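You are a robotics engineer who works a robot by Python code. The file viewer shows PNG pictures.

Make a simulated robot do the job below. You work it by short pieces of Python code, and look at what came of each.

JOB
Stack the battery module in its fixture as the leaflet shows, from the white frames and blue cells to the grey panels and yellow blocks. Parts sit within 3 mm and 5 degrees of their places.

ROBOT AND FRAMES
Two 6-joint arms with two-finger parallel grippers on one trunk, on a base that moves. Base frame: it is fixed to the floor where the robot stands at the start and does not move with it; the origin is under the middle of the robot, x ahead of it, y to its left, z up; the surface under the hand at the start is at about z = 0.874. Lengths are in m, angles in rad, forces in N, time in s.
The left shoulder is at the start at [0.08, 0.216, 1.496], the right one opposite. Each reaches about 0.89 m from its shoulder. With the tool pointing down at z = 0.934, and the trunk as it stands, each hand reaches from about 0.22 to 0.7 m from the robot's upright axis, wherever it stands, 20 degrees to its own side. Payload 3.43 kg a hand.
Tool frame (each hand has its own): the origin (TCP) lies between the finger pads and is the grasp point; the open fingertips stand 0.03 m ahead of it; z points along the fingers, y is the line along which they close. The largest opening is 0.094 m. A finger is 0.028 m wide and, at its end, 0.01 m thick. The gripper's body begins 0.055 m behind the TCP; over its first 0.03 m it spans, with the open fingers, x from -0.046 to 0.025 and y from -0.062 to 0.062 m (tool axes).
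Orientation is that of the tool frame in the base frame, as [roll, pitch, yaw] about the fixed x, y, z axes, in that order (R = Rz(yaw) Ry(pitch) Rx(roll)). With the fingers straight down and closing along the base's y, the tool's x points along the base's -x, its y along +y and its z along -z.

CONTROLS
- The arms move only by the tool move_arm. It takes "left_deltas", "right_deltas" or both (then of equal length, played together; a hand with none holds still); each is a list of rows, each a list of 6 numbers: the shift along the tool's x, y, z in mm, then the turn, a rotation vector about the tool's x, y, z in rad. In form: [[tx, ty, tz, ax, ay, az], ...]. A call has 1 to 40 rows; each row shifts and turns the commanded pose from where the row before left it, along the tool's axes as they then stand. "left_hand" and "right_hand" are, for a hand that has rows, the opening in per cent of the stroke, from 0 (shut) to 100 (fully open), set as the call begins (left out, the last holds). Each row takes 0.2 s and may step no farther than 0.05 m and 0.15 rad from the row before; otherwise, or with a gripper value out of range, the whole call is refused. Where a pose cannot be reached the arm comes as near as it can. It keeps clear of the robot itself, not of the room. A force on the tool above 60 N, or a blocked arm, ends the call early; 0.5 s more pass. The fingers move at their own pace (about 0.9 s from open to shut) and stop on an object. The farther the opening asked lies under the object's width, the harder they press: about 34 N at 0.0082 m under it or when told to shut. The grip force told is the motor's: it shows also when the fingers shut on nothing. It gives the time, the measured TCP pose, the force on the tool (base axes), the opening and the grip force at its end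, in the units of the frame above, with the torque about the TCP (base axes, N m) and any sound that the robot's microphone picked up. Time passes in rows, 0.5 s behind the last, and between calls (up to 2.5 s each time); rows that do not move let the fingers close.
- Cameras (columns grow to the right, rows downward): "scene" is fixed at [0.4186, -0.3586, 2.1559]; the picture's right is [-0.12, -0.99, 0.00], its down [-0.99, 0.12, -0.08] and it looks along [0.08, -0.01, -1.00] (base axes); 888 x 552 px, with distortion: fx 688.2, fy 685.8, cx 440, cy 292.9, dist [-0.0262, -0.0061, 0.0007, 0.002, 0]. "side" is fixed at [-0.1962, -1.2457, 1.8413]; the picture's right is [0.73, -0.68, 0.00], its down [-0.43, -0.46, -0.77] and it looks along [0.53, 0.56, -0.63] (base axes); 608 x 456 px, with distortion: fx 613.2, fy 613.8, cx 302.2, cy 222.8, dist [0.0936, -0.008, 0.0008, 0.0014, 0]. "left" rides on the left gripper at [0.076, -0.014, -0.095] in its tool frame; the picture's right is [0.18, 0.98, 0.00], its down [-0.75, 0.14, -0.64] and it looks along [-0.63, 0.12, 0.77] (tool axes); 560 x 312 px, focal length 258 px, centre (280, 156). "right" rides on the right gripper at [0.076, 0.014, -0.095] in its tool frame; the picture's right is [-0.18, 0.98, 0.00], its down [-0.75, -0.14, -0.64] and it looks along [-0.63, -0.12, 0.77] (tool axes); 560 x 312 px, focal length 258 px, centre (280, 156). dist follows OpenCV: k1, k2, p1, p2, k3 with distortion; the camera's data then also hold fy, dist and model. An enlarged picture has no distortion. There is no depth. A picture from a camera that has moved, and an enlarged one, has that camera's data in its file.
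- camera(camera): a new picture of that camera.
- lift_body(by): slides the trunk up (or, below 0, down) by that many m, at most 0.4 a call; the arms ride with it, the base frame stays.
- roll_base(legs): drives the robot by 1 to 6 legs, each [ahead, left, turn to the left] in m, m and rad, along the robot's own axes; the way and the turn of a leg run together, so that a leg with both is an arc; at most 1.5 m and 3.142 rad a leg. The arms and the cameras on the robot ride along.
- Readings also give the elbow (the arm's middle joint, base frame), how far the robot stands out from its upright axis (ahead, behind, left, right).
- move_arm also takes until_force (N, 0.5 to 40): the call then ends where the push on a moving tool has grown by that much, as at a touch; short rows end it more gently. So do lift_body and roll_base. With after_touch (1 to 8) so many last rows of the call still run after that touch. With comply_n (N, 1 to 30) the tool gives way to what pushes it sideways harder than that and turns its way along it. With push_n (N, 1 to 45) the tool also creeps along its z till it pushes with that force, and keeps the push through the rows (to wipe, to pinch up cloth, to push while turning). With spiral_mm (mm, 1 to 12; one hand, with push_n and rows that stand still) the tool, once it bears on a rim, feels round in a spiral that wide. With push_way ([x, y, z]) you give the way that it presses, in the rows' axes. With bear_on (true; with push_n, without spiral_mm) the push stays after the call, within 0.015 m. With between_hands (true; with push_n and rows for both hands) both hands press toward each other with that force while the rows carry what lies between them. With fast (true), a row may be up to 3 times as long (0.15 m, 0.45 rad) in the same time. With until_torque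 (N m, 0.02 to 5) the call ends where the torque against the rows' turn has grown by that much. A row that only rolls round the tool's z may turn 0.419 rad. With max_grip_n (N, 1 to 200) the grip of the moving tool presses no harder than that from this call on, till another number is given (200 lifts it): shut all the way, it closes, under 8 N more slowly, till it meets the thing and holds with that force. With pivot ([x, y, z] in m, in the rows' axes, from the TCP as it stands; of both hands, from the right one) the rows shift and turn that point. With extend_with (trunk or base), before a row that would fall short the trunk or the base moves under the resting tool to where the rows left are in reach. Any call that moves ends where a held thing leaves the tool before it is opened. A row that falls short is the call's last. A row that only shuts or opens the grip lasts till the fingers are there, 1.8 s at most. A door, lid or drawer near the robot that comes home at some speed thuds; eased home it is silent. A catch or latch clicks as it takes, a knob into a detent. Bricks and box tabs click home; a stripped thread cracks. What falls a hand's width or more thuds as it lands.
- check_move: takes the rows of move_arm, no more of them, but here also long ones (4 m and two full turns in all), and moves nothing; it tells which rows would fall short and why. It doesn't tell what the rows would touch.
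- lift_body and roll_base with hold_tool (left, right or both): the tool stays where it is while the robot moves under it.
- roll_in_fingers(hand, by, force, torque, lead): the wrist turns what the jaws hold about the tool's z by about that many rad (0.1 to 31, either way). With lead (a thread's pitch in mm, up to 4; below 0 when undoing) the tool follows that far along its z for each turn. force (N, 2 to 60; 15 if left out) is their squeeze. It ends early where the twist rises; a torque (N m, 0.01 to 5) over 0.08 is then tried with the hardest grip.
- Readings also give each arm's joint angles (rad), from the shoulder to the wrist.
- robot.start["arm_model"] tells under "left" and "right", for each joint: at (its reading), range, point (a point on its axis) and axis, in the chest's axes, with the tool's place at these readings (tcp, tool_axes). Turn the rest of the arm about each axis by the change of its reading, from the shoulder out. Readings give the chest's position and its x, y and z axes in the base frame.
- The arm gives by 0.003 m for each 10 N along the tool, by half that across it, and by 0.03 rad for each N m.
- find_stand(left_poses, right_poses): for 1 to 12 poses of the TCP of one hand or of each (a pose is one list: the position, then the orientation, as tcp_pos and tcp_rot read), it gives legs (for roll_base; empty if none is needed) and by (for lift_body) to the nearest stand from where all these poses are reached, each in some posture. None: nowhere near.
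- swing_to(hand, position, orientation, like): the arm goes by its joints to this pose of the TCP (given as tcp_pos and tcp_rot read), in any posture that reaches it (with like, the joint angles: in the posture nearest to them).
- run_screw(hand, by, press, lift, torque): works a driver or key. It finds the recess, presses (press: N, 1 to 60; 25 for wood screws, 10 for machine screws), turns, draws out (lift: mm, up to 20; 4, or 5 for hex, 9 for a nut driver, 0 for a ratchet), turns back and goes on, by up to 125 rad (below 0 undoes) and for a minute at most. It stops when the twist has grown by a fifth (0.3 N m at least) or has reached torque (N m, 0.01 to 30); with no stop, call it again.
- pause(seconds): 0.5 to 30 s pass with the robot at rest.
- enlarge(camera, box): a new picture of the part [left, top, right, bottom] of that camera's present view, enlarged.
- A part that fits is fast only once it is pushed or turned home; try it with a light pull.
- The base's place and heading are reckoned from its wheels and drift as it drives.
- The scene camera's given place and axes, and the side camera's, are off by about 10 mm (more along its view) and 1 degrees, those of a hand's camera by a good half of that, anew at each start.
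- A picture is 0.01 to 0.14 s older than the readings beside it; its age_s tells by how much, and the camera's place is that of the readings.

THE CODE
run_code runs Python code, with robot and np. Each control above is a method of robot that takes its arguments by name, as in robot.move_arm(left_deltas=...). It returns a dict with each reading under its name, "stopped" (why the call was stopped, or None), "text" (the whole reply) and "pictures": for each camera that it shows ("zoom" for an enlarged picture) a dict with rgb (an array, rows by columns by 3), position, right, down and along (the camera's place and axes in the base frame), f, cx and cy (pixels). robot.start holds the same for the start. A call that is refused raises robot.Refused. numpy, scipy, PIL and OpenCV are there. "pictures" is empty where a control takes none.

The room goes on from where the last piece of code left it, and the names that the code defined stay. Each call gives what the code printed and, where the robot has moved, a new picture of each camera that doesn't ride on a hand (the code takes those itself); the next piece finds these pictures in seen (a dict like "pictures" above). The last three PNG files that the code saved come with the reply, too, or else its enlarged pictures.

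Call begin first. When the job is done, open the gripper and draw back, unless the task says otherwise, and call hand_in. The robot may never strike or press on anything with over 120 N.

Request:
begin()

```text
The code runs in /workdir/runs/start0.
t: 0.0
left_tcp_pos: [0.5734, 0.3582, 1.0898]
left_tcp_rot: [-3.141, 0.0, -3.141]
left_force: [-0.9, 0.0, 0.2]
left_wrist_torque: [0.02, 0.02, 0.02]
left_finger_gap: 0.0941
left_finger_force: 0.0
left_joint angles: [0.283, 0.511, 0.0, 1.487, 0.0, -1.998, -0.283]
left_elbow: [0.2845, 0.2775, 1.2011]
right_tcp_pos: [0.4585, -0.4635, 0.9995]
right_tcp_rot: [3.141, 0.001, -3.141]
right_force: [0.4, 0.4, -0.8]
right_wrist_torque: [-0.01, 0.0, -0.02]
right_finger_gap: 0.0939
right_finger_force: 0.1
right_joint angles: [0.581, 0.283, 0.0, 1.553, 0.0, -1.834, -0.581]
right_elbow: [0.1913, -0.2869, 1.1579]
trunk travel left (down, up): [-0.827, 0.013]
robot x, y, heading: [0.0008, -0.0042, 0.0]
stands out: [0.622, 0.332, 0.421, 0.526]
chest position: [0.0, 0.0004, 1.4955]
chest axes: [[1.0, 0.0, -0.0002], [0.0, 1.0, 0.0], [0.0002, 0.0, 1.0]]
at 0 s; pictures: scene, side
```

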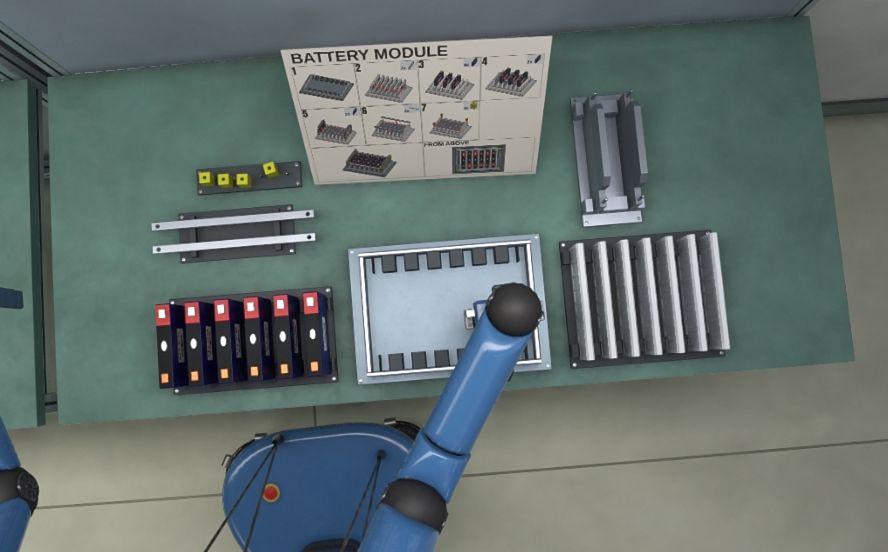

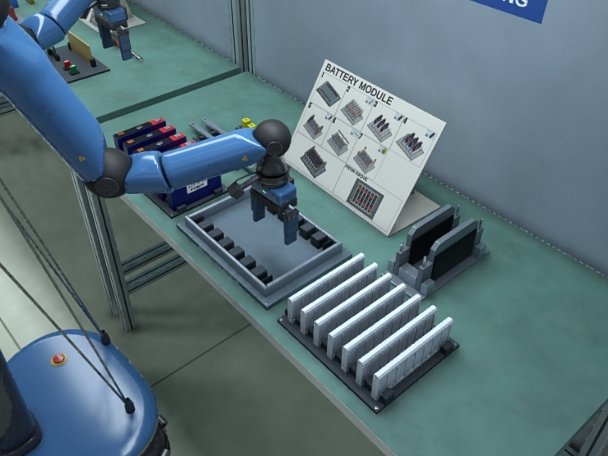

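```python
import os
from PIL import Image
print(robot.start.keys())
print({k:v for k,v in robot.start.items() if k not in('pictures',)})
r=robot.enlarge(camera='scene',box=[275,30,560,190])
z=r['pictures']['zoom']; print(z['rgb'].shape, {k:v for k,v in z.items() if k!='rgb'})
```

```text
dict_keys(['stopped', 'text', 't', 'left_tcp_pos', 'left_tcp_rot', 'left_force', 'left_wrist_torque', 'left_finger_gap', 'left_finger_force', 'left_joint angles', 'left_elbow', 'right_tcp_pos', 'right_tcp_rot', 'right_force', 'right_wrist_torque', 'right_finger_gap', 'right_finger_force', 'right_joint angles', 'right_elbow', 'trunk travel left (down, up)', 'robot x, y, heading', 'stands out', 'chest position', 'chest axes', 'pictures', 'arm_model'])
{'stopped': None, 'text': 't: 0.0\nleft_tcp_pos: [0.5734, 0.3582, 1.0898]\nleft_tcp_rot: [-3.141, 0.0, -3.141]\nleft_force: [-0.9, 0.0, 0.2]\nleft_wrist_torque: [0.02, 0.02, 0.02]\nleft_finger_gap: 0.0941\nleft_finger_force: 0.0\nleft_joint angles: [0.283, 0.511, 0.0, 1.487, 0.0, -1.998, -0.283]\nleft_elbow: [0.2845, 0.2775, 1.2011]\nright_tcp_pos: [0.4585, -0.4635, 0.9995]\nright_tcp_rot: [3.141, 0.001, -3.141]\nright_force: [0.4, 0.4, -0.8]\nright_wrist_torque: [-0.01, 0.0, -0.02]\nright_finger_gap: 0.0939\nright_finger_force: 0.1\nright_joint angles: [0.581, 0.283, 0.0, 1.553, 0.0, -1.834, -0.581]\nright_elbow: [0.1913, -0.2869, 1.1579]\ntrunk travel left (down, up): [-0.827, 0.013]\nrobot x, y, heading: [0.0008, -0.0042, 0.0]\nstands out: [0.622, 0.332, 0.421, 0.526]\nchest position: [0.0, 0.0004, 1.4955]\nchest axes: [[1.0, 0.0, -0.0002], [0.0, 1.0, 0.0], [0.0002, 0.0, 1.0]]', 't': 0.0, 'left_tcp_pos': [0.5734, 0.3582, 1.0898], 'left_tcp_rot': [-3.141, 0.0, -3.141], 'left_force': [-0.9, 0.0, 0.2], 'left_wrist_torque': [0.02, 0.02, 0.02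], 'left_finger_gap': 0.0941, 'left_finger_force': 0.0, 'left_joint angles': [0.283, 0.511, 0.0, 1.487, 0.0, -1.998, -0.283], 'left_elbow': [0.2845, 0.2775, 1.2011], 'right_tcp_pos': [0.4585, -0.4635, 0.9995], 'right_tcp_rot': [3.141, 0.001, -3.141], 'right_force': [0.4, 0.4, -0.8], 'right_wrist_torque': [-0.01, 0.0, -0.02], 'right_finger_gap': 0.0939, 'right_finger_force': 0.1, 'right_joint angles': [0.581, 0.283, 0.0, 1.553, 0.0, -1.834, -0.581], 'right_elbow': [0.1913, -0.2869, 1.1579], 'trunk travel left (down, up)': [-0.827, 0.013], 'robot x, y, heading': [0.0008, -0.0042, 0.0], 'stands out': [0.622, 0.332, 0.421, 0.526], 'chest position': [0.0, 0.0004, 1.4955], 'chest axes': [[1.0, 0.0, -0.0002], [0.0, 1.0, 0.0], [0.0002, 0.0, 1.0]], 'arm_model': {'left': {'at': [0.28327, 0.51103, 0.0, 1.48685, 0.0, -1.99788, -0.28327], 'range': [[-1.8675, 1.8675], [-1.15192, 2.16421], [0.0, 0.0], [0.03491, 2.56563], [-2.86234, 2.86234], [-2.00713, 2.00713], [-3.00197, 3.00197]], 'point': [[0.0796, 0.2157, 0.1021], [0.0796, 0.2157, 0.0002], [0.1307, 0.2305, -0.0946], [0.2809, 0.2742, -0.2978], [0.3844, 0.3044, -0.2893], [0.5731, 0.3593, -0.1999], [0.5731, 0.3593, -0.2699]], 'axis': [[-0.0002, 0.0, 1.0], [0.2795, -0.9601, 0.0001], [0.0, 0.0, 0.0], [0.2795, -0.9601, 0.0001], [-0.8738, -0.2544, -0.4144], [0.2796, -0.9601, 0.0], [-0.0003, 0.0, 1.0]], 'slides': [False, False, False, False, False, False, False], 'tcp': [0.5731, 0.3593, -0.4049], 'tool_axes': [[-1.0, 0.0, -0.0003], [0.0, 1.0, 0.0], [0.0003, 0.0, -1.0]]}, 'right': {'at': [0.58067, 0.28205, 0.0, 1.55299, 0.0, -1.83504, -0.58067], 'range': [[-1.8675, 1.8675], [-1.15192, 2.16421], [0.0, 0.0], [0.03491, 2.56563], [-2.86234, 2.86234], [-2.00713, 2.00713], [-3.00197, 3.00197]], 'point': [[0.0796, -0.2156, 0.1021], [0.0796, -0.2156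, 0.0002], [0.105, -0.2322, -0.1042], [0.1938, -0.2904, -0.3376], [0.2839, -0.3495, -0.3467], [0.4581, -0.4639, -0.2903], [0.4581, -0.4639, -0.3603]], 'axis': [[0.0002, 0.0, -1.0], [-0.5486, -0.8361, -0.0001], [0.0, 0.0, 0.0], [-0.5486, -0.8361, -0.0001], [0.807, -0.5295, 0.2614], [-0.5486, -0.8361, -0.0001], [0.0003, -0.0001, -1.0]], 'slides': [False, False, False, False, False, False, False], 'tcp': [0.4582, -0.4639, -0.4953], 'tool_axes': [[-1.0, 0.0, -0.0003], [0.0, 1.0, -0.0001], [0.0003, -0.0001, -1.0]]}}}
(549, 888, 3) {'position': array([ 0.4186, -0.3586,  2.1559]), 'right': array([-0.1217, -0.9926,  0.    ]), 'down': array([-0.9897,  0.1214, -0.0762]), 'along': array([ 0.0757, -0.0093, -0.9971]), 'f': 2130.6, 'cx': 515.3, 'cy': 846.1, 'age_s': 0.042}
at 0 s; pictures: 002_zoom.png
```

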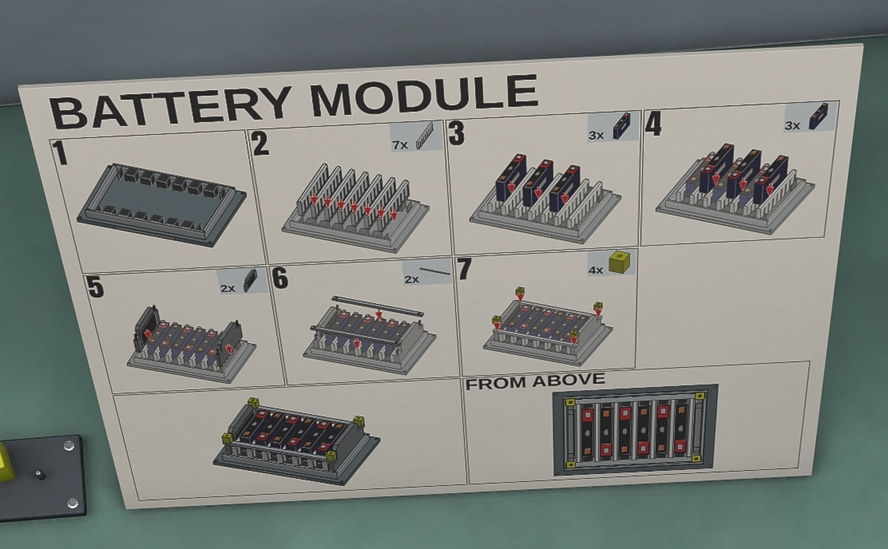

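```python
def zoom(cam,box,name=None):
    r=robot.enlarge(camera=cam,box=box)
    z=r['pictures']['zoom']
    if name: Image.fromarray(z['rgb']).save(name+'.png')
    return z
zoom('scene',[285,55,425,115],'a')
zoom('scene',[415,45,555,110],'b')
zoom('scene',[295,100,435,150],'c')
```

```text
at 0 s; pictures: a.png, b.png, c.png
```

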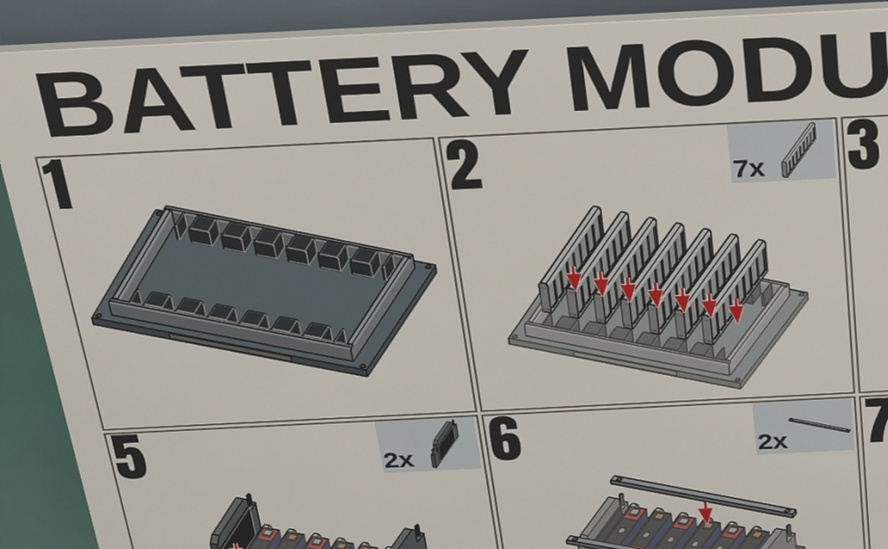

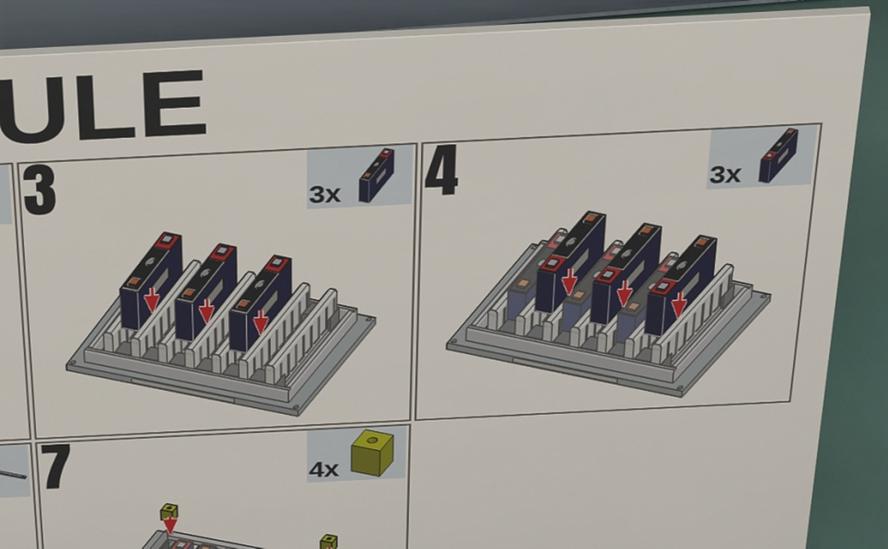

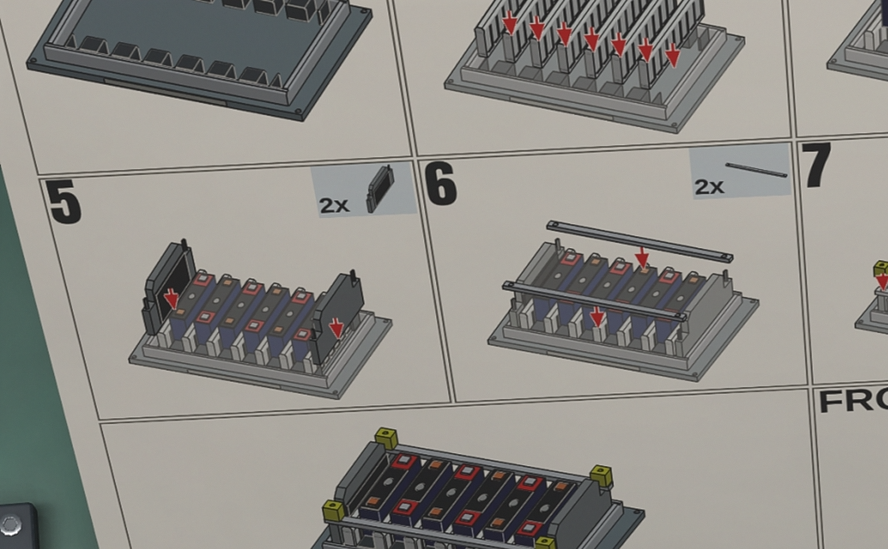

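```python
zoom('scene',[415,100,495,150],'a')
zoom('scene',[440,135,520,182],'b')
zoom('scene',[330,138,410,185],'c')
```

```text
at 0 s; pictures: a.png, b.png, c.png
```

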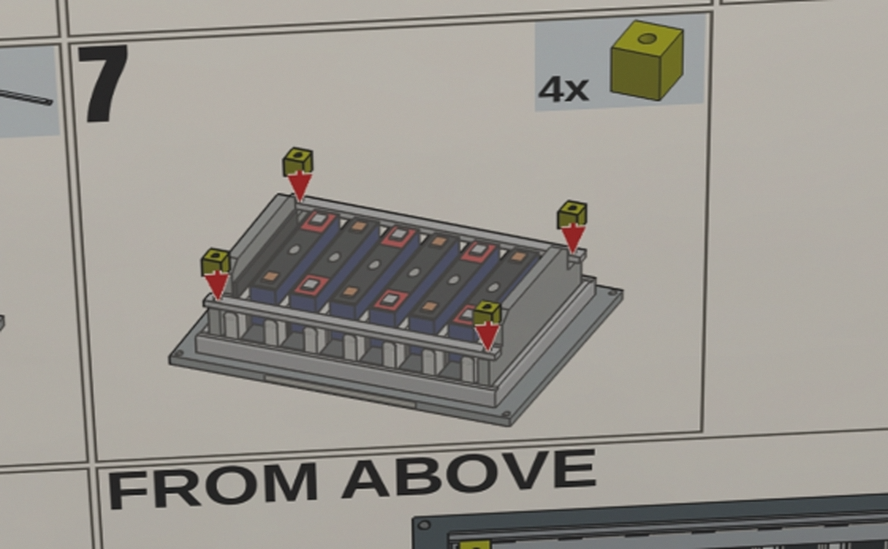

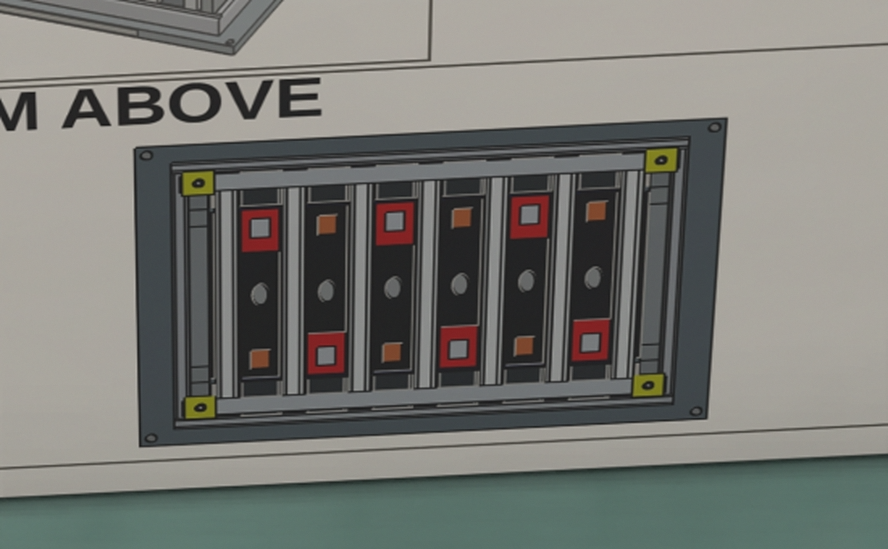

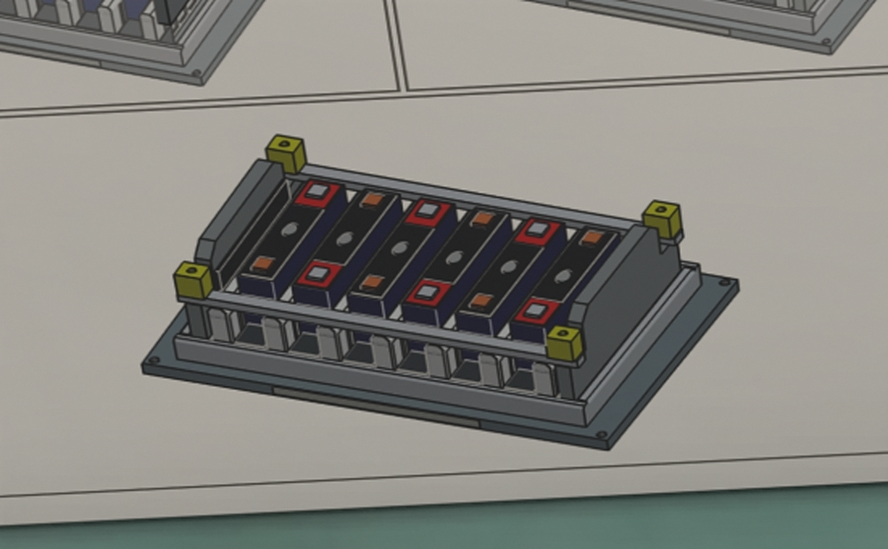

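```python
zoom('scene',[140,150,330,275],'a')
zoom('scene',[140,275,350,405],'b')
zoom('scene',[340,225,570,395],'c')
```

```text
at 0 s; pictures: a.png, b.png, c.png
```

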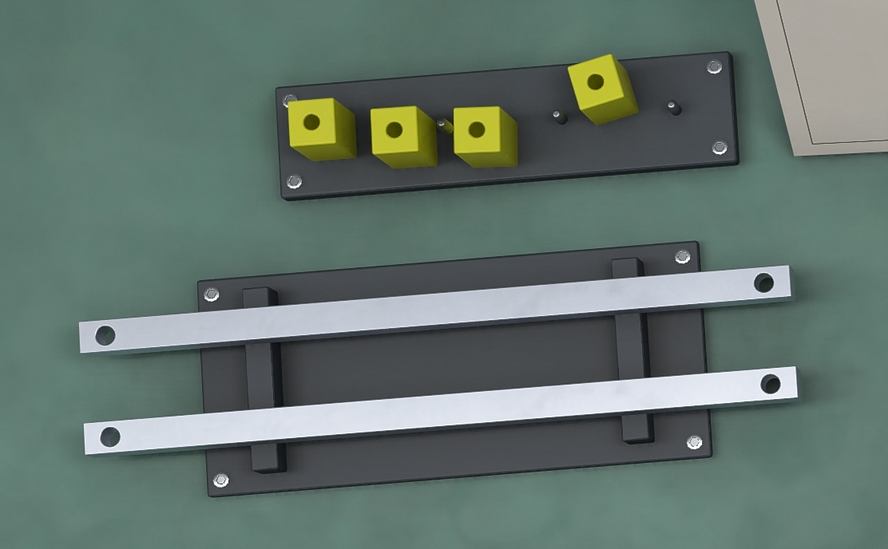

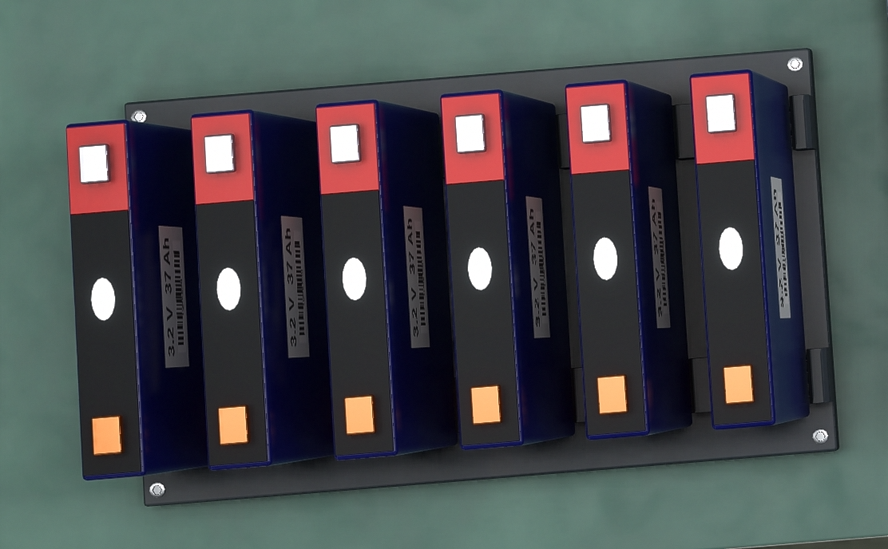

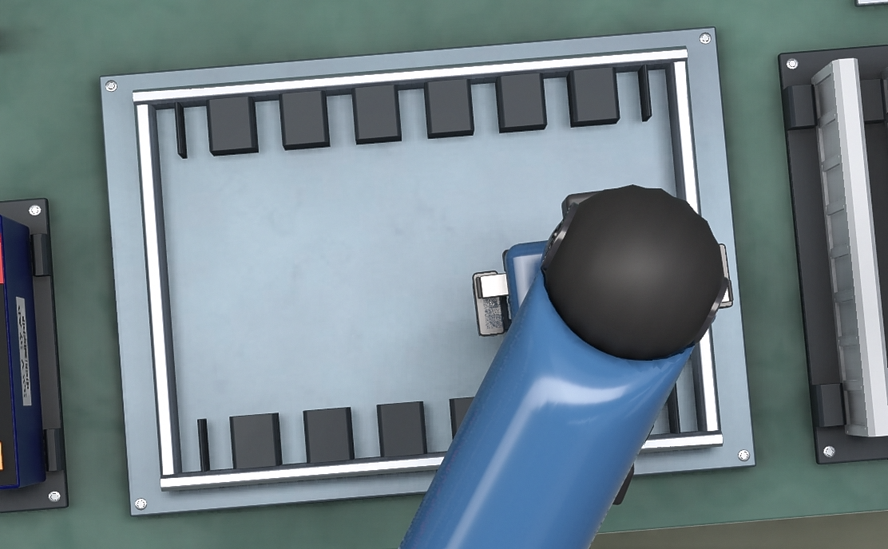

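```python
zoom('scene',[545,220,745,380],'a')
zoom('scene',[545,80,690,235],'b')
zoom('side',[370,190,510,310],'c')
```

```text
at 0 s; pictures: a.png, b.png, c.png
```

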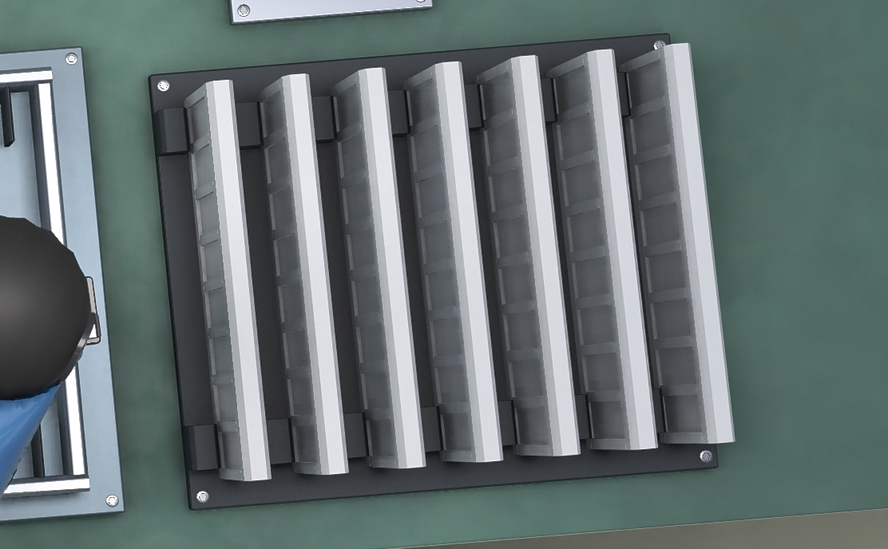

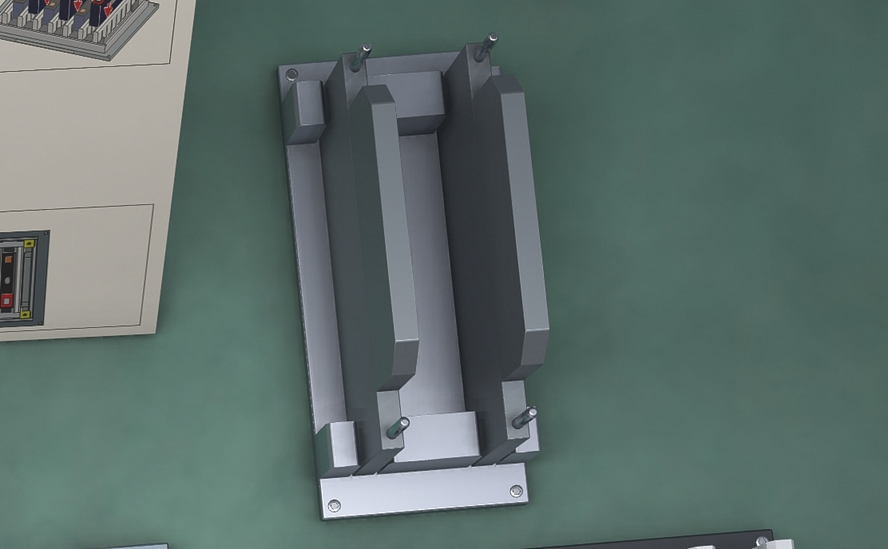

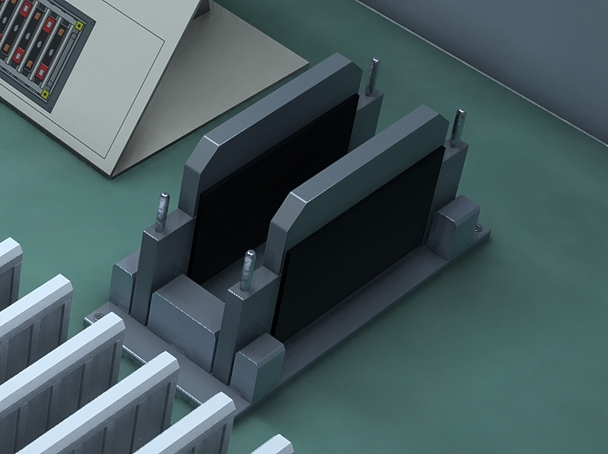

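```python
zoom('side',[270,240,470,420],'a')
zoom('side',[165,170,365,320],'b')
zoom('side',[95,100,275,225],'c')
```

```text
at 0 s; pictures: a.png, b.png, c.png
```

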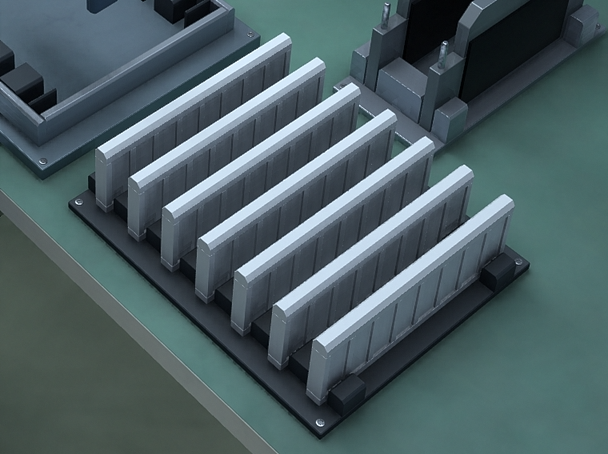

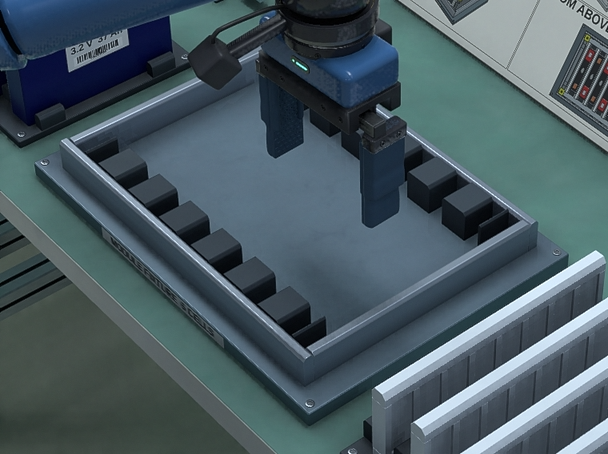

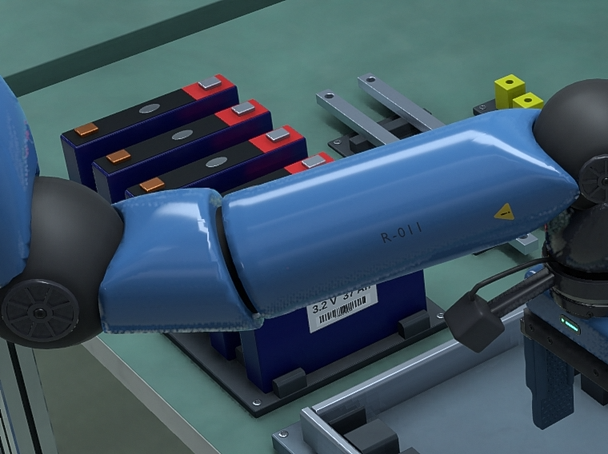

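```python
import cv2, json, time
from scipy.spatial.transform import Rotation as Rot
from scipy.optimize import least_squares
np.set_printoptions(precision=4,suppress=True,linewidth=150)
S=dict(robot.start)
def upd(r):
    for k,v in r.items():
        if k!='pictures': S[k]=v
    return r
def pose(h):
    return np.array(S[h+'_tcp_pos'],float), Rot.from_euler('xyz',S[h+'_tcp_rot']).as_matrix()
RD=np.diag([-1.,1,-1])
def Rz(a): return Rot.from_euler('z',a).as_matrix()
def down(yaw=0): return Rz(yaw)@RD
def ray(c,u,v):
    if 'dist' in c and c['dist'] is not None:
        K=np.array([[c['f'],0,c['cx']],[0,c.get('fy',c['f']),c['cy']],[0,0,1]])
        x,y=cv2.undistortPoints(np.array([[[u,v]]],float),K,np.array(c['dist'],float))[0,0]
    else:
        x,y=(u-c['cx'])/c['f'],(v-c['cy'])/c['f']
    d=np.array(c['right'])*x+np.array(c['down'])*y+np.array(c['along'])
    return np.array(c['position'],float),d/np.linalg.norm(d)
def onz(c,u,v,z):
    o,d=ray(c,u,v); return o+d*(z-o[2])/d[2]
sc=robot.start['pictures']['scene']; print({k:v for k,v in sc.items() if k!='rgb'})
for n,(u,v,z) in dict(fTL=(350,249,.884),fTR=(540,235,.884),fBR=(551,370,.884),fBL=(358,383,.884),fr1=(583,300,.95),fr7=(720,291,.95),c1=(164,346,.97),c6=(313,334,.97),p1=(604,148,.99),p2=(641,146,.99),bar1=(233,220,.9),bar2=(234,243,.9),b1=(205,178,.905),b4=(269,169,.905),edgeL=(60,424,.874),edgeR=(853,361,.874),leafTL=(281,50,1.08),leafBL=(316,184,.874),leafBR=(535,174,.874),basefront=(330,424,.3)).items():
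    print(n,onz(sc,u,v,z))
rp=[np.pi,0,np.pi]
print(robot.find_stand(right_poses=[[.73,-.70,1.0]+rp,[.73,-.70,1.12]+rp,[.46,-.86,.95]+rp,[.49,-.24,.95]+rp,[.49,-.24,1.12]+rp],left_poses=[[.76,.05,.92]+rp,[.43,.11,.97]+rp,[.48,-.52,.97]+rp,[.58,-.53,.97]+rp,[.48,-.52,1.12]+rp]))
```

```text
{'position': array([ 0.4186, -0.3586,  2.1559]), 'right': array([-0.1217, -0.9926,  0.    ]), 'down': array([-0.9897,  0.1214, -0.0762]), 'along': array([ 0.0757, -0.0093, -0.9971]), 'f': 688.2, 'cx': 440.0, 'cy': 292.9, 'fy': 685.8, 'dist': array([-0.0262, -0.0061,  0.0007,  0.002 ,  0.    ]), 'model': 'radial', 'age_s': 0.042}
fTL [ 0.6174 -0.2138  0.884 ]
fTR [ 0.6004 -0.5689  0.884 ]
fBR [ 0.3488 -0.5555  0.884 ]
fBL [ 0.3682 -0.2006  0.884 ]
fr1 [ 0.4672 -0.6175  0.95  ]
fr7 [ 0.4536 -0.8598  0.95  ]
c1 [0.4752 0.1155 0.97  ]
c6 [ 0.4646 -0.1437  0.97  ]
p1 [ 0.7232 -0.6817  0.99  ]
p2 [ 0.7191 -0.7459  0.99  ]
bar1 [ 0.6957 -0.0059  0.9   ]
bar2 [ 0.6525 -0.0036  0.9   ]
b1 [0.78   0.0371 0.905 ]
b4 [ 0.782  -0.0832  0.905 ]
edgeL [0.3585 0.363  0.874 ]
edgeR [ 0.2953 -1.1203  0.874 ]
leafTL [ 0.9255 -0.1605  1.08  ]
leafBL [ 0.7508 -0.1624  0.874 ]
leafBR [ 0.7192 -0.5767  0.874 ]
basefront [ 0.2456 -0.0411  0.3   ]
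{'stopped': None, 'text': 'legs: None\nby: None', 'legs': None, 'by': None, 'pictures': {}}
at 0 s; pictures: scene, side
```

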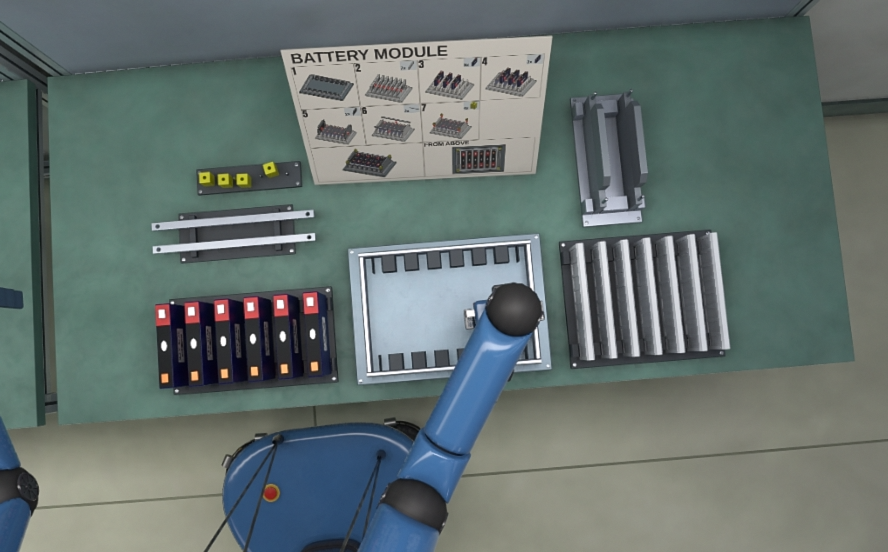

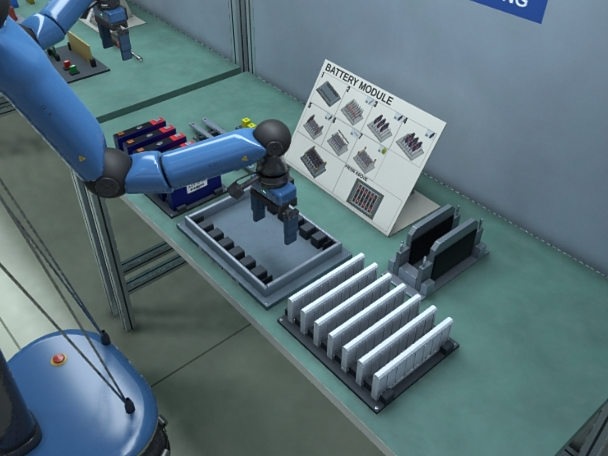

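```python
AM=robot.start['arm_model']
def fk(h,q):
    m=AM[h]; T=np.eye(4); pts=[]
    for i in range(7):
        a=np.array(m['axis'][i]); p=np.array(m['point'][i])
        pts.append(T[:3,:3]@p+T[:3,3])
        if np.linalg.norm(a)<.5: continue
        R=Rot.from_rotvec(a/np.linalg.norm(a)*(q[i]-m['at'][i])).as_matrix()
        Ti=np.eye(4); Ti[:3,:3]=R; Ti[:3,3]=p-R@p; T=T@Ti
    return T[:3,:3]@np.array(m['tcp'])+T[:3,3], T[:3,:3]@np.array(m['tool_axes']).T, pts
out={}
for q2 in np.arange(-1.15,2.16,.005):
    for q4 in np.arange(0.04,2.56,.02):
        if abs(q2+q4)>2.0: continue
        # planar
        out[(q2,q4)]=None
m=AM['left']; sh=np.array(m['point'][1]); e=np.array(m['point'][3])-sh; w=np.array(m['point'][5])-np.array(m['point'][3])
e2=np.hypot(e[0],e[1])+1j*e[2]; w2=np.hypot(w[0],w[1])+1j*w[2]
Q=np.array(list(out.keys()))
W=e2*np.exp(1j*(Q[:,0]-m['at'][1]))+w2*np.exp(1j*(Q[:,0]-m['at'][1]+Q[:,1]-m['at'][3]))
print(abs(e2),abs(w2))
for z in [.88,.9,.93,.96,1.0,1.04,1.08,1.12,1.16]:
    s=np.abs(W.imag+1.4955-.205-z)<.002
    r=W.real[s]; r=r[r>0]
    print(z, r.min().round(3) if len(r) else None, r.max().round(3) if len(r) else None)
```

```text
0.3643459070718374 0.3196987019054035
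0.88 0.0 0.548
0.9 0.027 0.562
0.93 0.001 0.582
0.96 0.001 0.6
1.0 0.031 0.62
1.04 0.111 0.637
1.08 0.497 0.651
1.12 0.55 0.663
1.16 0.589 0.672
at 0 s; pictures: none, as the robot has not moved
```

```python
for tilt in [0,.1,.2,.3]:
    q4=np.arange(0.04,2.56,.002); q2=2.007+tilt-q4
    W=e2*np.exp(1j*(q2-m['at'][1]))+w2*np.exp(1j*(q2-m['at'][1]+q4-m['at'][3]))
    r=W.real+.205*np.sin(tilt); z=W.imag+1.4955-.205*np.cos(tilt)
    print(tilt,[(rr,round(float(z[(np.abs(r-rr)<.002)&(q2<1.6)].min()),3)) for rr in [.25,.3,.35,.4,.45,.5,.55,.6] if ((np.abs(r-rr)<.002)&(q2<1.6)).any()])
```

```text
0 [(0.25, 1.031), (0.3, 1.027), (0.35, 1.03), (0.4, 1.039), (0.45, 1.057), (0.5, 1.083), (0.55, 1.121), (0.6, 1.177)]
0.1 [(0.25, 1.063), (0.3, 1.058), (0.35, 1.059), (0.4, 1.068), (0.45, 1.084), (0.5, 1.109), (0.55, 1.144), (0.6, 1.196)]
0.2 [(0.25, 1.095), (0.3, 1.09), (0.35, 1.09), (0.4, 1.098), (0.45, 1.113), (0.5, 1.137), (0.55, 1.171), (0.6, 1.221)]
0.3 [(0.3, 1.122), (0.35, 1.122), (0.4, 1.13), (0.45, 1.144), (0.5, 1.167), (0.55, 1.201), (0.6, 1.249)]
at 0 s; pictures: none, as the robot has not moved
```

```python
def mkrows(p0,R0,wps,step=.03,astep=.12):
    rows=[]; p=p0.copy(); R=R0.copy()
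    for (p1,R1) in wps:
        p1=np.array(p1,float); R1=R if R1 is None else R1
        rv=Rot.from_matrix(R.T@R1).as_rotvec(); d=p1-p
        n=max(1,int(np.ceil(max(np.linalg.norm(d)/step,np.linalg.norm(rv)/astep)-1e-9)))
        dR=Rot.from_rotvec(rv/n).as_matrix()
        for i in range(n):
            rows.append([float(x) for x in list(R.T@d/n*1000)+list(rv/n)]); R=R@dR
        p=p1
    return rows
def brief(h,r=None):
    p,R=pose(h); e=Rot.from_matrix(R@RD.T).as_rotvec()
    print(h,'t',S['t'],'p',p,'rv',e,'F',S[h+'_force'],'gap',S[h+'_finger_gap'],'gF',S[h+'_finger_force'],'stop',S['stopped'])
STD=set(S.keys())
def extra(r):
    ls=[l for l in r['text'].split('\n') if l.split(':')[0] not in STD]
    if ls: print('   >>',' | '.join(ls))
def mv(h,wps,step=.03,astep=.12,hand=None,quiet=False,still=0,**kw):
    if isinstance(wps,tuple): wps=[wps]
    p,R=pose(h); rows=mkrows(p,R,wps,step,astep)+[[0]*6]*still
    for i in range(0,len(rows),40):
        a={h+'_deltas':rows[i:i+40]}
        if hand is not None: a[h+'_hand']=hand
        r=upd(robot.move_arm(**a,**kw)); extra(r)
        if r['stopped']: break
    if not quiet or r['stopped']: brief(h)
    return r
def chk(h,wps):
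    if isinstance(wps,tuple): wps=[wps]
    p,R=pose(h); rows=mkrows(p,R,wps,.1,.5)
    r=robot.check_move(**{h+'_deltas':rows}); print(r['text']); return r
def cam(h,name=None):
    r=robot.camera(camera=h); c=r['pictures'][h]
    if name: Image.fromarray(c['rgb']).save(name+'.png')
    return c
p,R=pose('right')
r=mv('right',(p+[0,0,.035],down(0)))
print(r['text']); print(r['pictures'].keys())
c=cam('right','a'); print({k:v for k,v in c.items() if k!='rgb'})
c=cam('left','b')
```

```text
>> right joints allow a turn about the tool's z of: [3.491, -2.269]
right t 0.8 p [ 0.4593 -0.464   1.0359] rv [-0.0016 -0.001   0.0006] F [-0.6, -0.5, -0.6] gap 0.0939 gF 0.2 stop None
t: 0.8
left_tcp_pos: [0.5736, 0.3583, 1.0894]
left_tcp_rot: [-3.141, 0.0, -3.141]
left_force: [0.2, -0.1, 0.4]
left_wrist_torque: [0.02, -0.01, 0.03]
left_finger_gap: 0.0941
left_finger_force: 0.1
left_joint angles: [0.283, 0.511, 0.0, 1.485, 0.0, -1.997, -0.283]
left_elbow: [0.2845, 0.2775, 1.2011]
right_tcp_pos: [0.4593, -0.464, 1.0359]
right_tcp_rot: [-3.14, 0.001, -3.141]
right_force: [-0.6, -0.5, -0.6]
right_wrist_torque: [0.02, 0.01, 0.01]
right_finger_gap: 0.0939
right_finger_force: 0.2
right_joint angles: [0.579, 0.304, 0.0, 1.637, 0.0, -1.939, -0.579]
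right_elbow: [0.202, -0.2935, 1.1609]
right joints allow a turn about the tool's z of: [3.491, -2.269]
trunk travel left (down, up): [-0.827, 0.013]
robot x, y, heading: [0.0008, -0.0042, 0.0]
stands out: [0.623, 0.332, 0.421, 0.526]
chest position: [-0.0001, 0.0005, 1.4955]
chest axes: [[1.0, 0.0, -0.0002], [0.0, 1.0, -0.0001], [0.0002, 0.0001, 1.0]]
dict_keys([])
{'position': array([ 0.3842, -0.4504,  1.1287]), 'right': array([ 0.1843,  0.9828, -0.0004]), 'down': array([ 0.7543, -0.1412,  0.6411]), 'along': array([ 0.6301, -0.1185, -0.7674]), 'f': 257.8, 'cx': 280.0, 'cy': 156.0, 'age_s': 0.027}
at 1 s; pictures: scene, side, a.png, b.png
```

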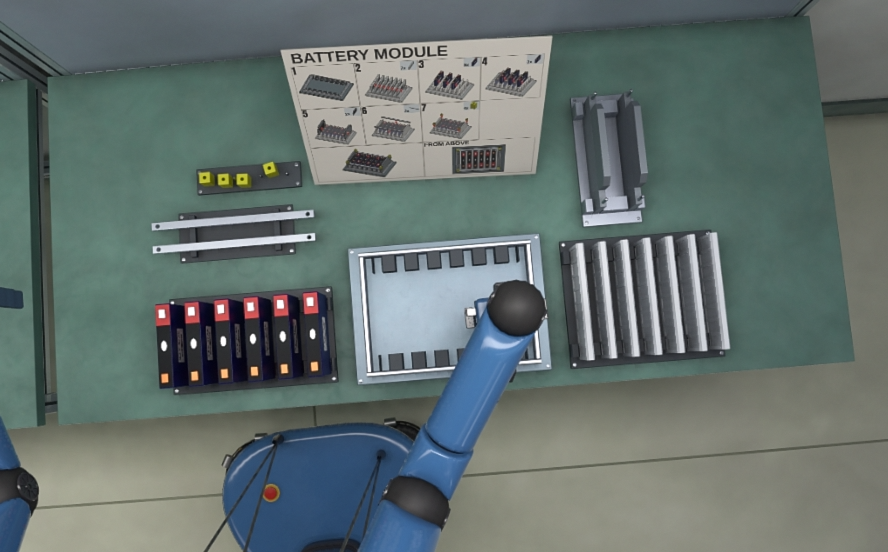

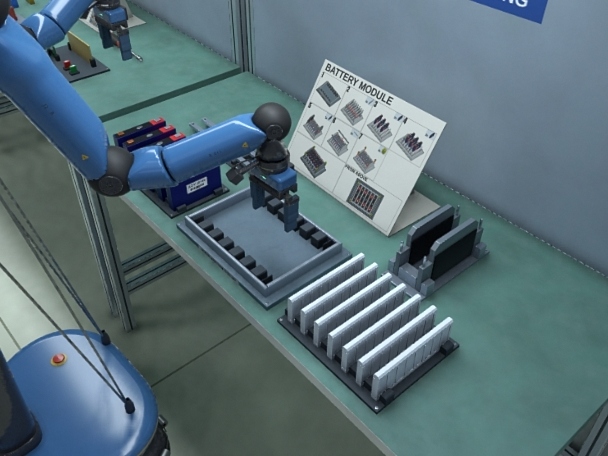

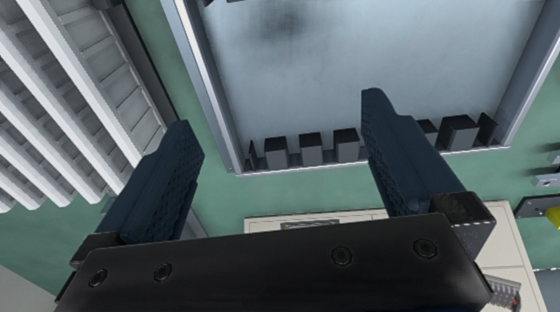

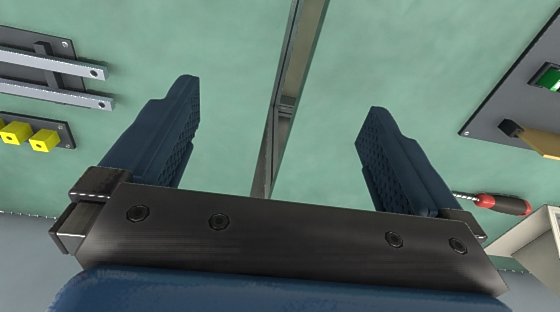

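```python
r=upd(robot.roll_base(legs=[[0,-.33,0]])); print(r['text'])
c=cam('right','a'); c=cam('left','b')
```

```text
t: 3.5
left_tcp_pos: [0.5737, 0.0174, 1.09]
left_tcp_rot: [-3.14, -0.001, 3.137]
left_force: [0.1, 0.4, -0.6]
left_wrist_torque: [0.01, -0.01, 0.01]
left_finger_gap: 0.0941
left_finger_force: 0.1
left_joint angles: [0.283, 0.511, 0.0, 1.485, 0.0, -1.997, -0.283]
left_elbow: [0.2808, -0.0671, 1.1969]
right_tcp_pos: [0.4555, -0.8043, 1.0369]
right_tcp_rot: [-3.139, 0.0, 3.137]
right_force: [0.0, -0.6, -0.5]
right_wrist_torque: [0.0, 0.0, 0.03]
right_finger_gap: 0.0939
right_finger_force: 0.0
right_joint angles: [0.579, 0.304, 0.0, 1.637, 0.0, -1.941, -0.579]
right_elbow: [0.1992, -0.6351, 1.1609]
trunk travel left (down, up): [-0.827, 0.013]
robot x, y, heading: [-0.0006, -0.3409, -0.001]
stands out: [0.623, 0.333, 0.424, 0.523]
chest position: [-0.0019, -0.3368, 1.4956]
chest axes: [[1.0, -0.0062, -0.0002], [0.0062, 1.0, -0.0023], [0.0003, 0.0023, 1.0]]
at 3 s; pictures: scene, side, a.png, b.png
```

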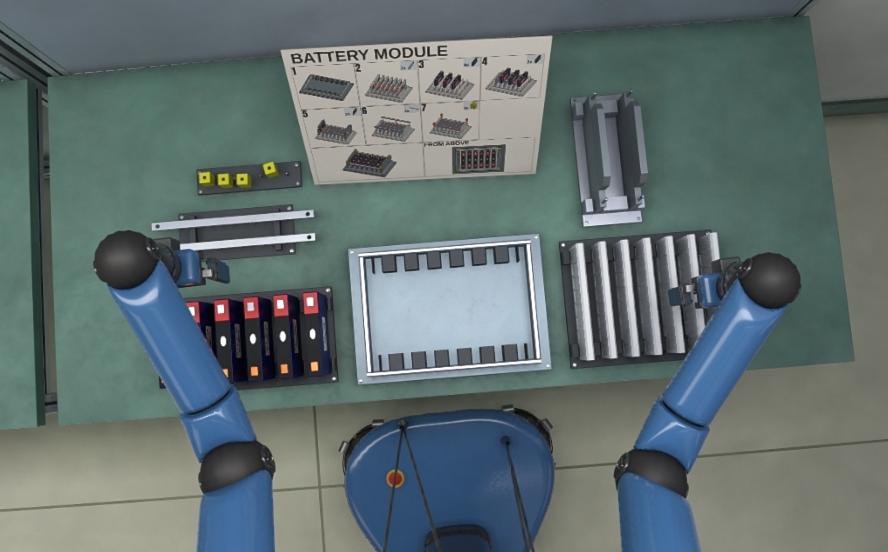

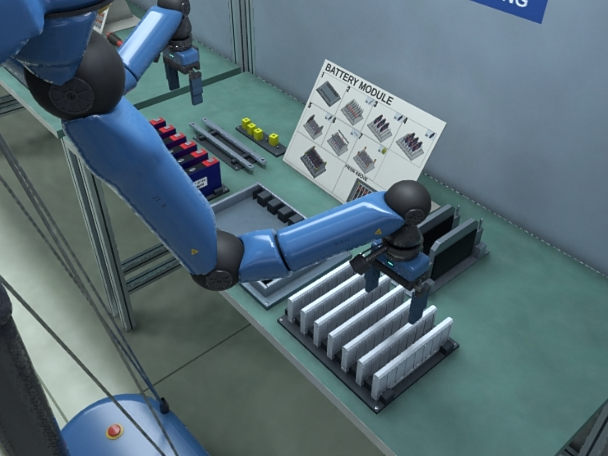

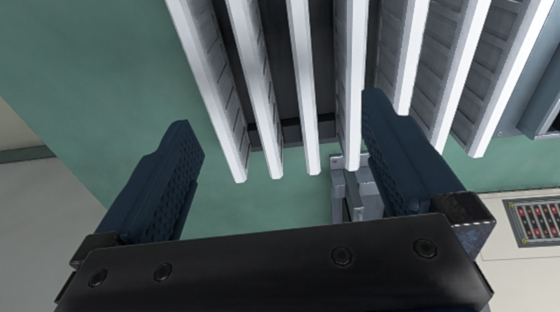

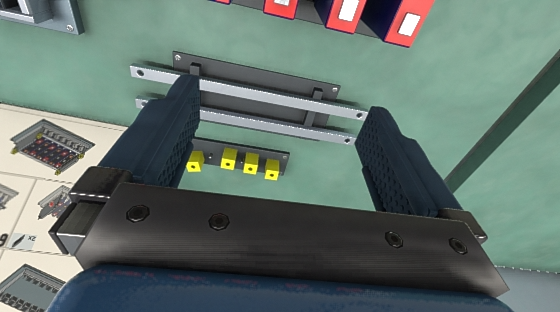

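```python
def proj(c,P):
    P=np.asarray(P,float); d=P-np.array(c['position'])
    x=d@np.array(c['right']); y=d@np.array(c['down']); z=d@np.array(c['along'])
    return np.stack([c['f']*x/z+c['cx'],c['f']*y/z+c['cy']],-1)
t0=time.time()
zf=zoom('scene',[340,228,565,390],'a'); print(time.time()-t0)
print({k:v for k,v in zf.items() if k!='rgb'})
zl=zoom('scene',[345,235,460,310],'b')
zr=zoom('scene',[445,315,560,385],'c')
```

```text
2.3969452381134033
{'position': array([ 0.4186, -0.3586,  2.1559]), 'right': array([-0.1217, -0.9926,  0.    ]), 'down': array([-0.9897,  0.1214, -0.0762]), 'along': array([ 0.0757, -0.0093, -0.9971]), 'f': 2322.7, 'cx': 402.1, 'cy': 220.1, 'age_s': 0.04}
at 3 s; pictures: a.png, b.png, c.png
```

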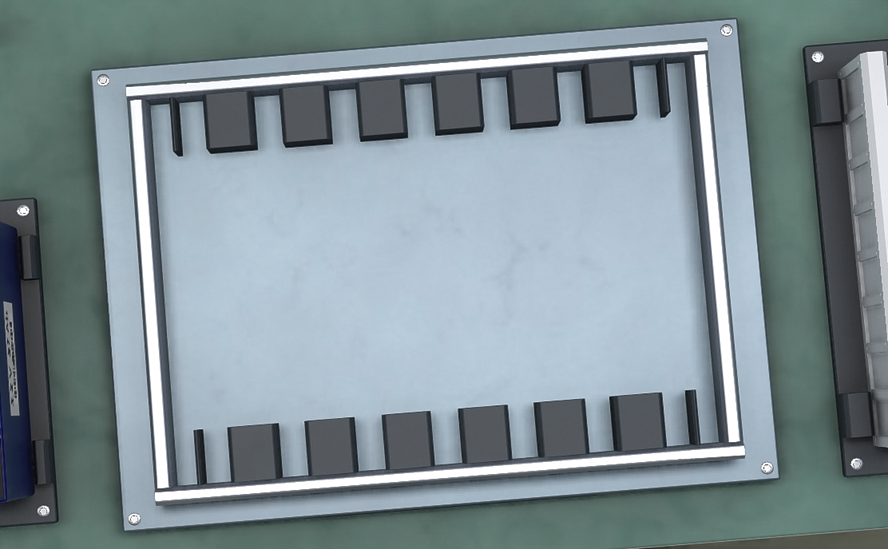

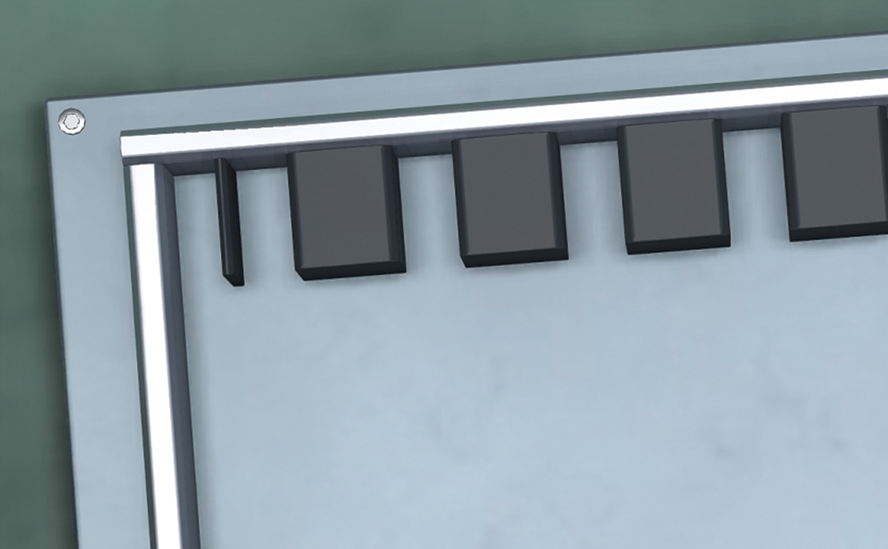

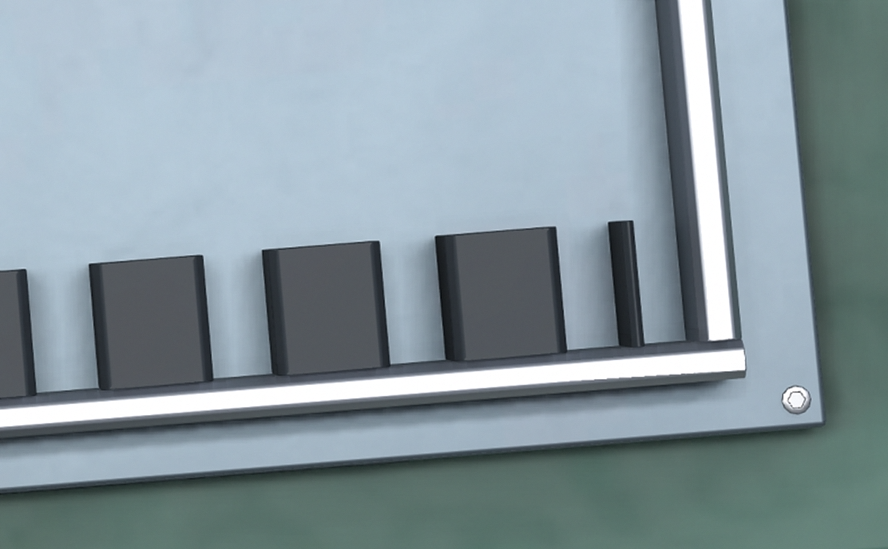

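```python
wp=[([.40,-.60,1.03],down(0)),([.37,-.42,1.025],down(0))]
chk('right',wp)
r=mv('right',wp)
def hires(h,box=(0,0,560,234),k=2):
    """tile enlargements into one big pinhole picture"""
    W,H=560,312
    tw,th=W/k,H/k
    nx=int(np.ceil((box[2]-box[0])/tw-1e-6)); ny=int(np.ceil((box[3]-box[1])/th-1e-6))
    tiles=[]
    for j in range(ny):
        for i in range(nx):
            x0=min(box[0]+i*tw,W-tw); y0=min(box[1]+j*th,H-th)
            tiles.append(robot.enlarge(camera=h,box=[x0,y0,x0+tw,y0+th])['pictures']['zoom'])
    return tiles
t0=time.time()
c=cam('right','a'); print(time.time()-t0)
T=hires('right',(0,0,560,156),2); print(time.time()-t0)
for t in T: print(t['rgb'].shape,{k:v for k,v in t.items() if k!='rgb'})
Image.fromarray(T[0]['rgb']).save('b.png');Image.fromarray(T[1]['rgb']).save('c.png')
```

```text
every row is in reach
   >> right joints allow a turn about the tool's z of: [2.443, -3.316]
right t 6.9 p [ 0.3701 -0.4217  1.0256] rv [-0.0026  0.     -0.0066] F [0.6, 0.1, -0.1] gap 0.0939 gF 0.0 stop None
1.286916971206665
2.7284107208251953
(312, 560, 3) {'position': array([ 0.2952, -0.4061,  1.1201]), 'right': array([ 0.1913,  0.9815, -0.0029]), 'down': array([ 0.7519, -0.1446,  0.6432]), 'along': array([ 0.6309, -0.1252, -0.7657]), 'f': 515.6, 'cx': 560.0, 'cy': 312.0, 'age_s': 0.046}
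(312, 560, 3) {'position': array([ 0.2952, -0.4061,  1.1201]), 'right': array([ 0.1913,  0.9815, -0.0029]), 'down': array([ 0.7519, -0.1446,  0.6432]), 'along': array([ 0.6309, -0.1252, -0.7657]), 'f': 515.6, 'cx': 0.0, 'cy': 312.0, 'age_s': 0.046}
at 7 s; pictures: scene, side, a.png, b.png, c.png
```

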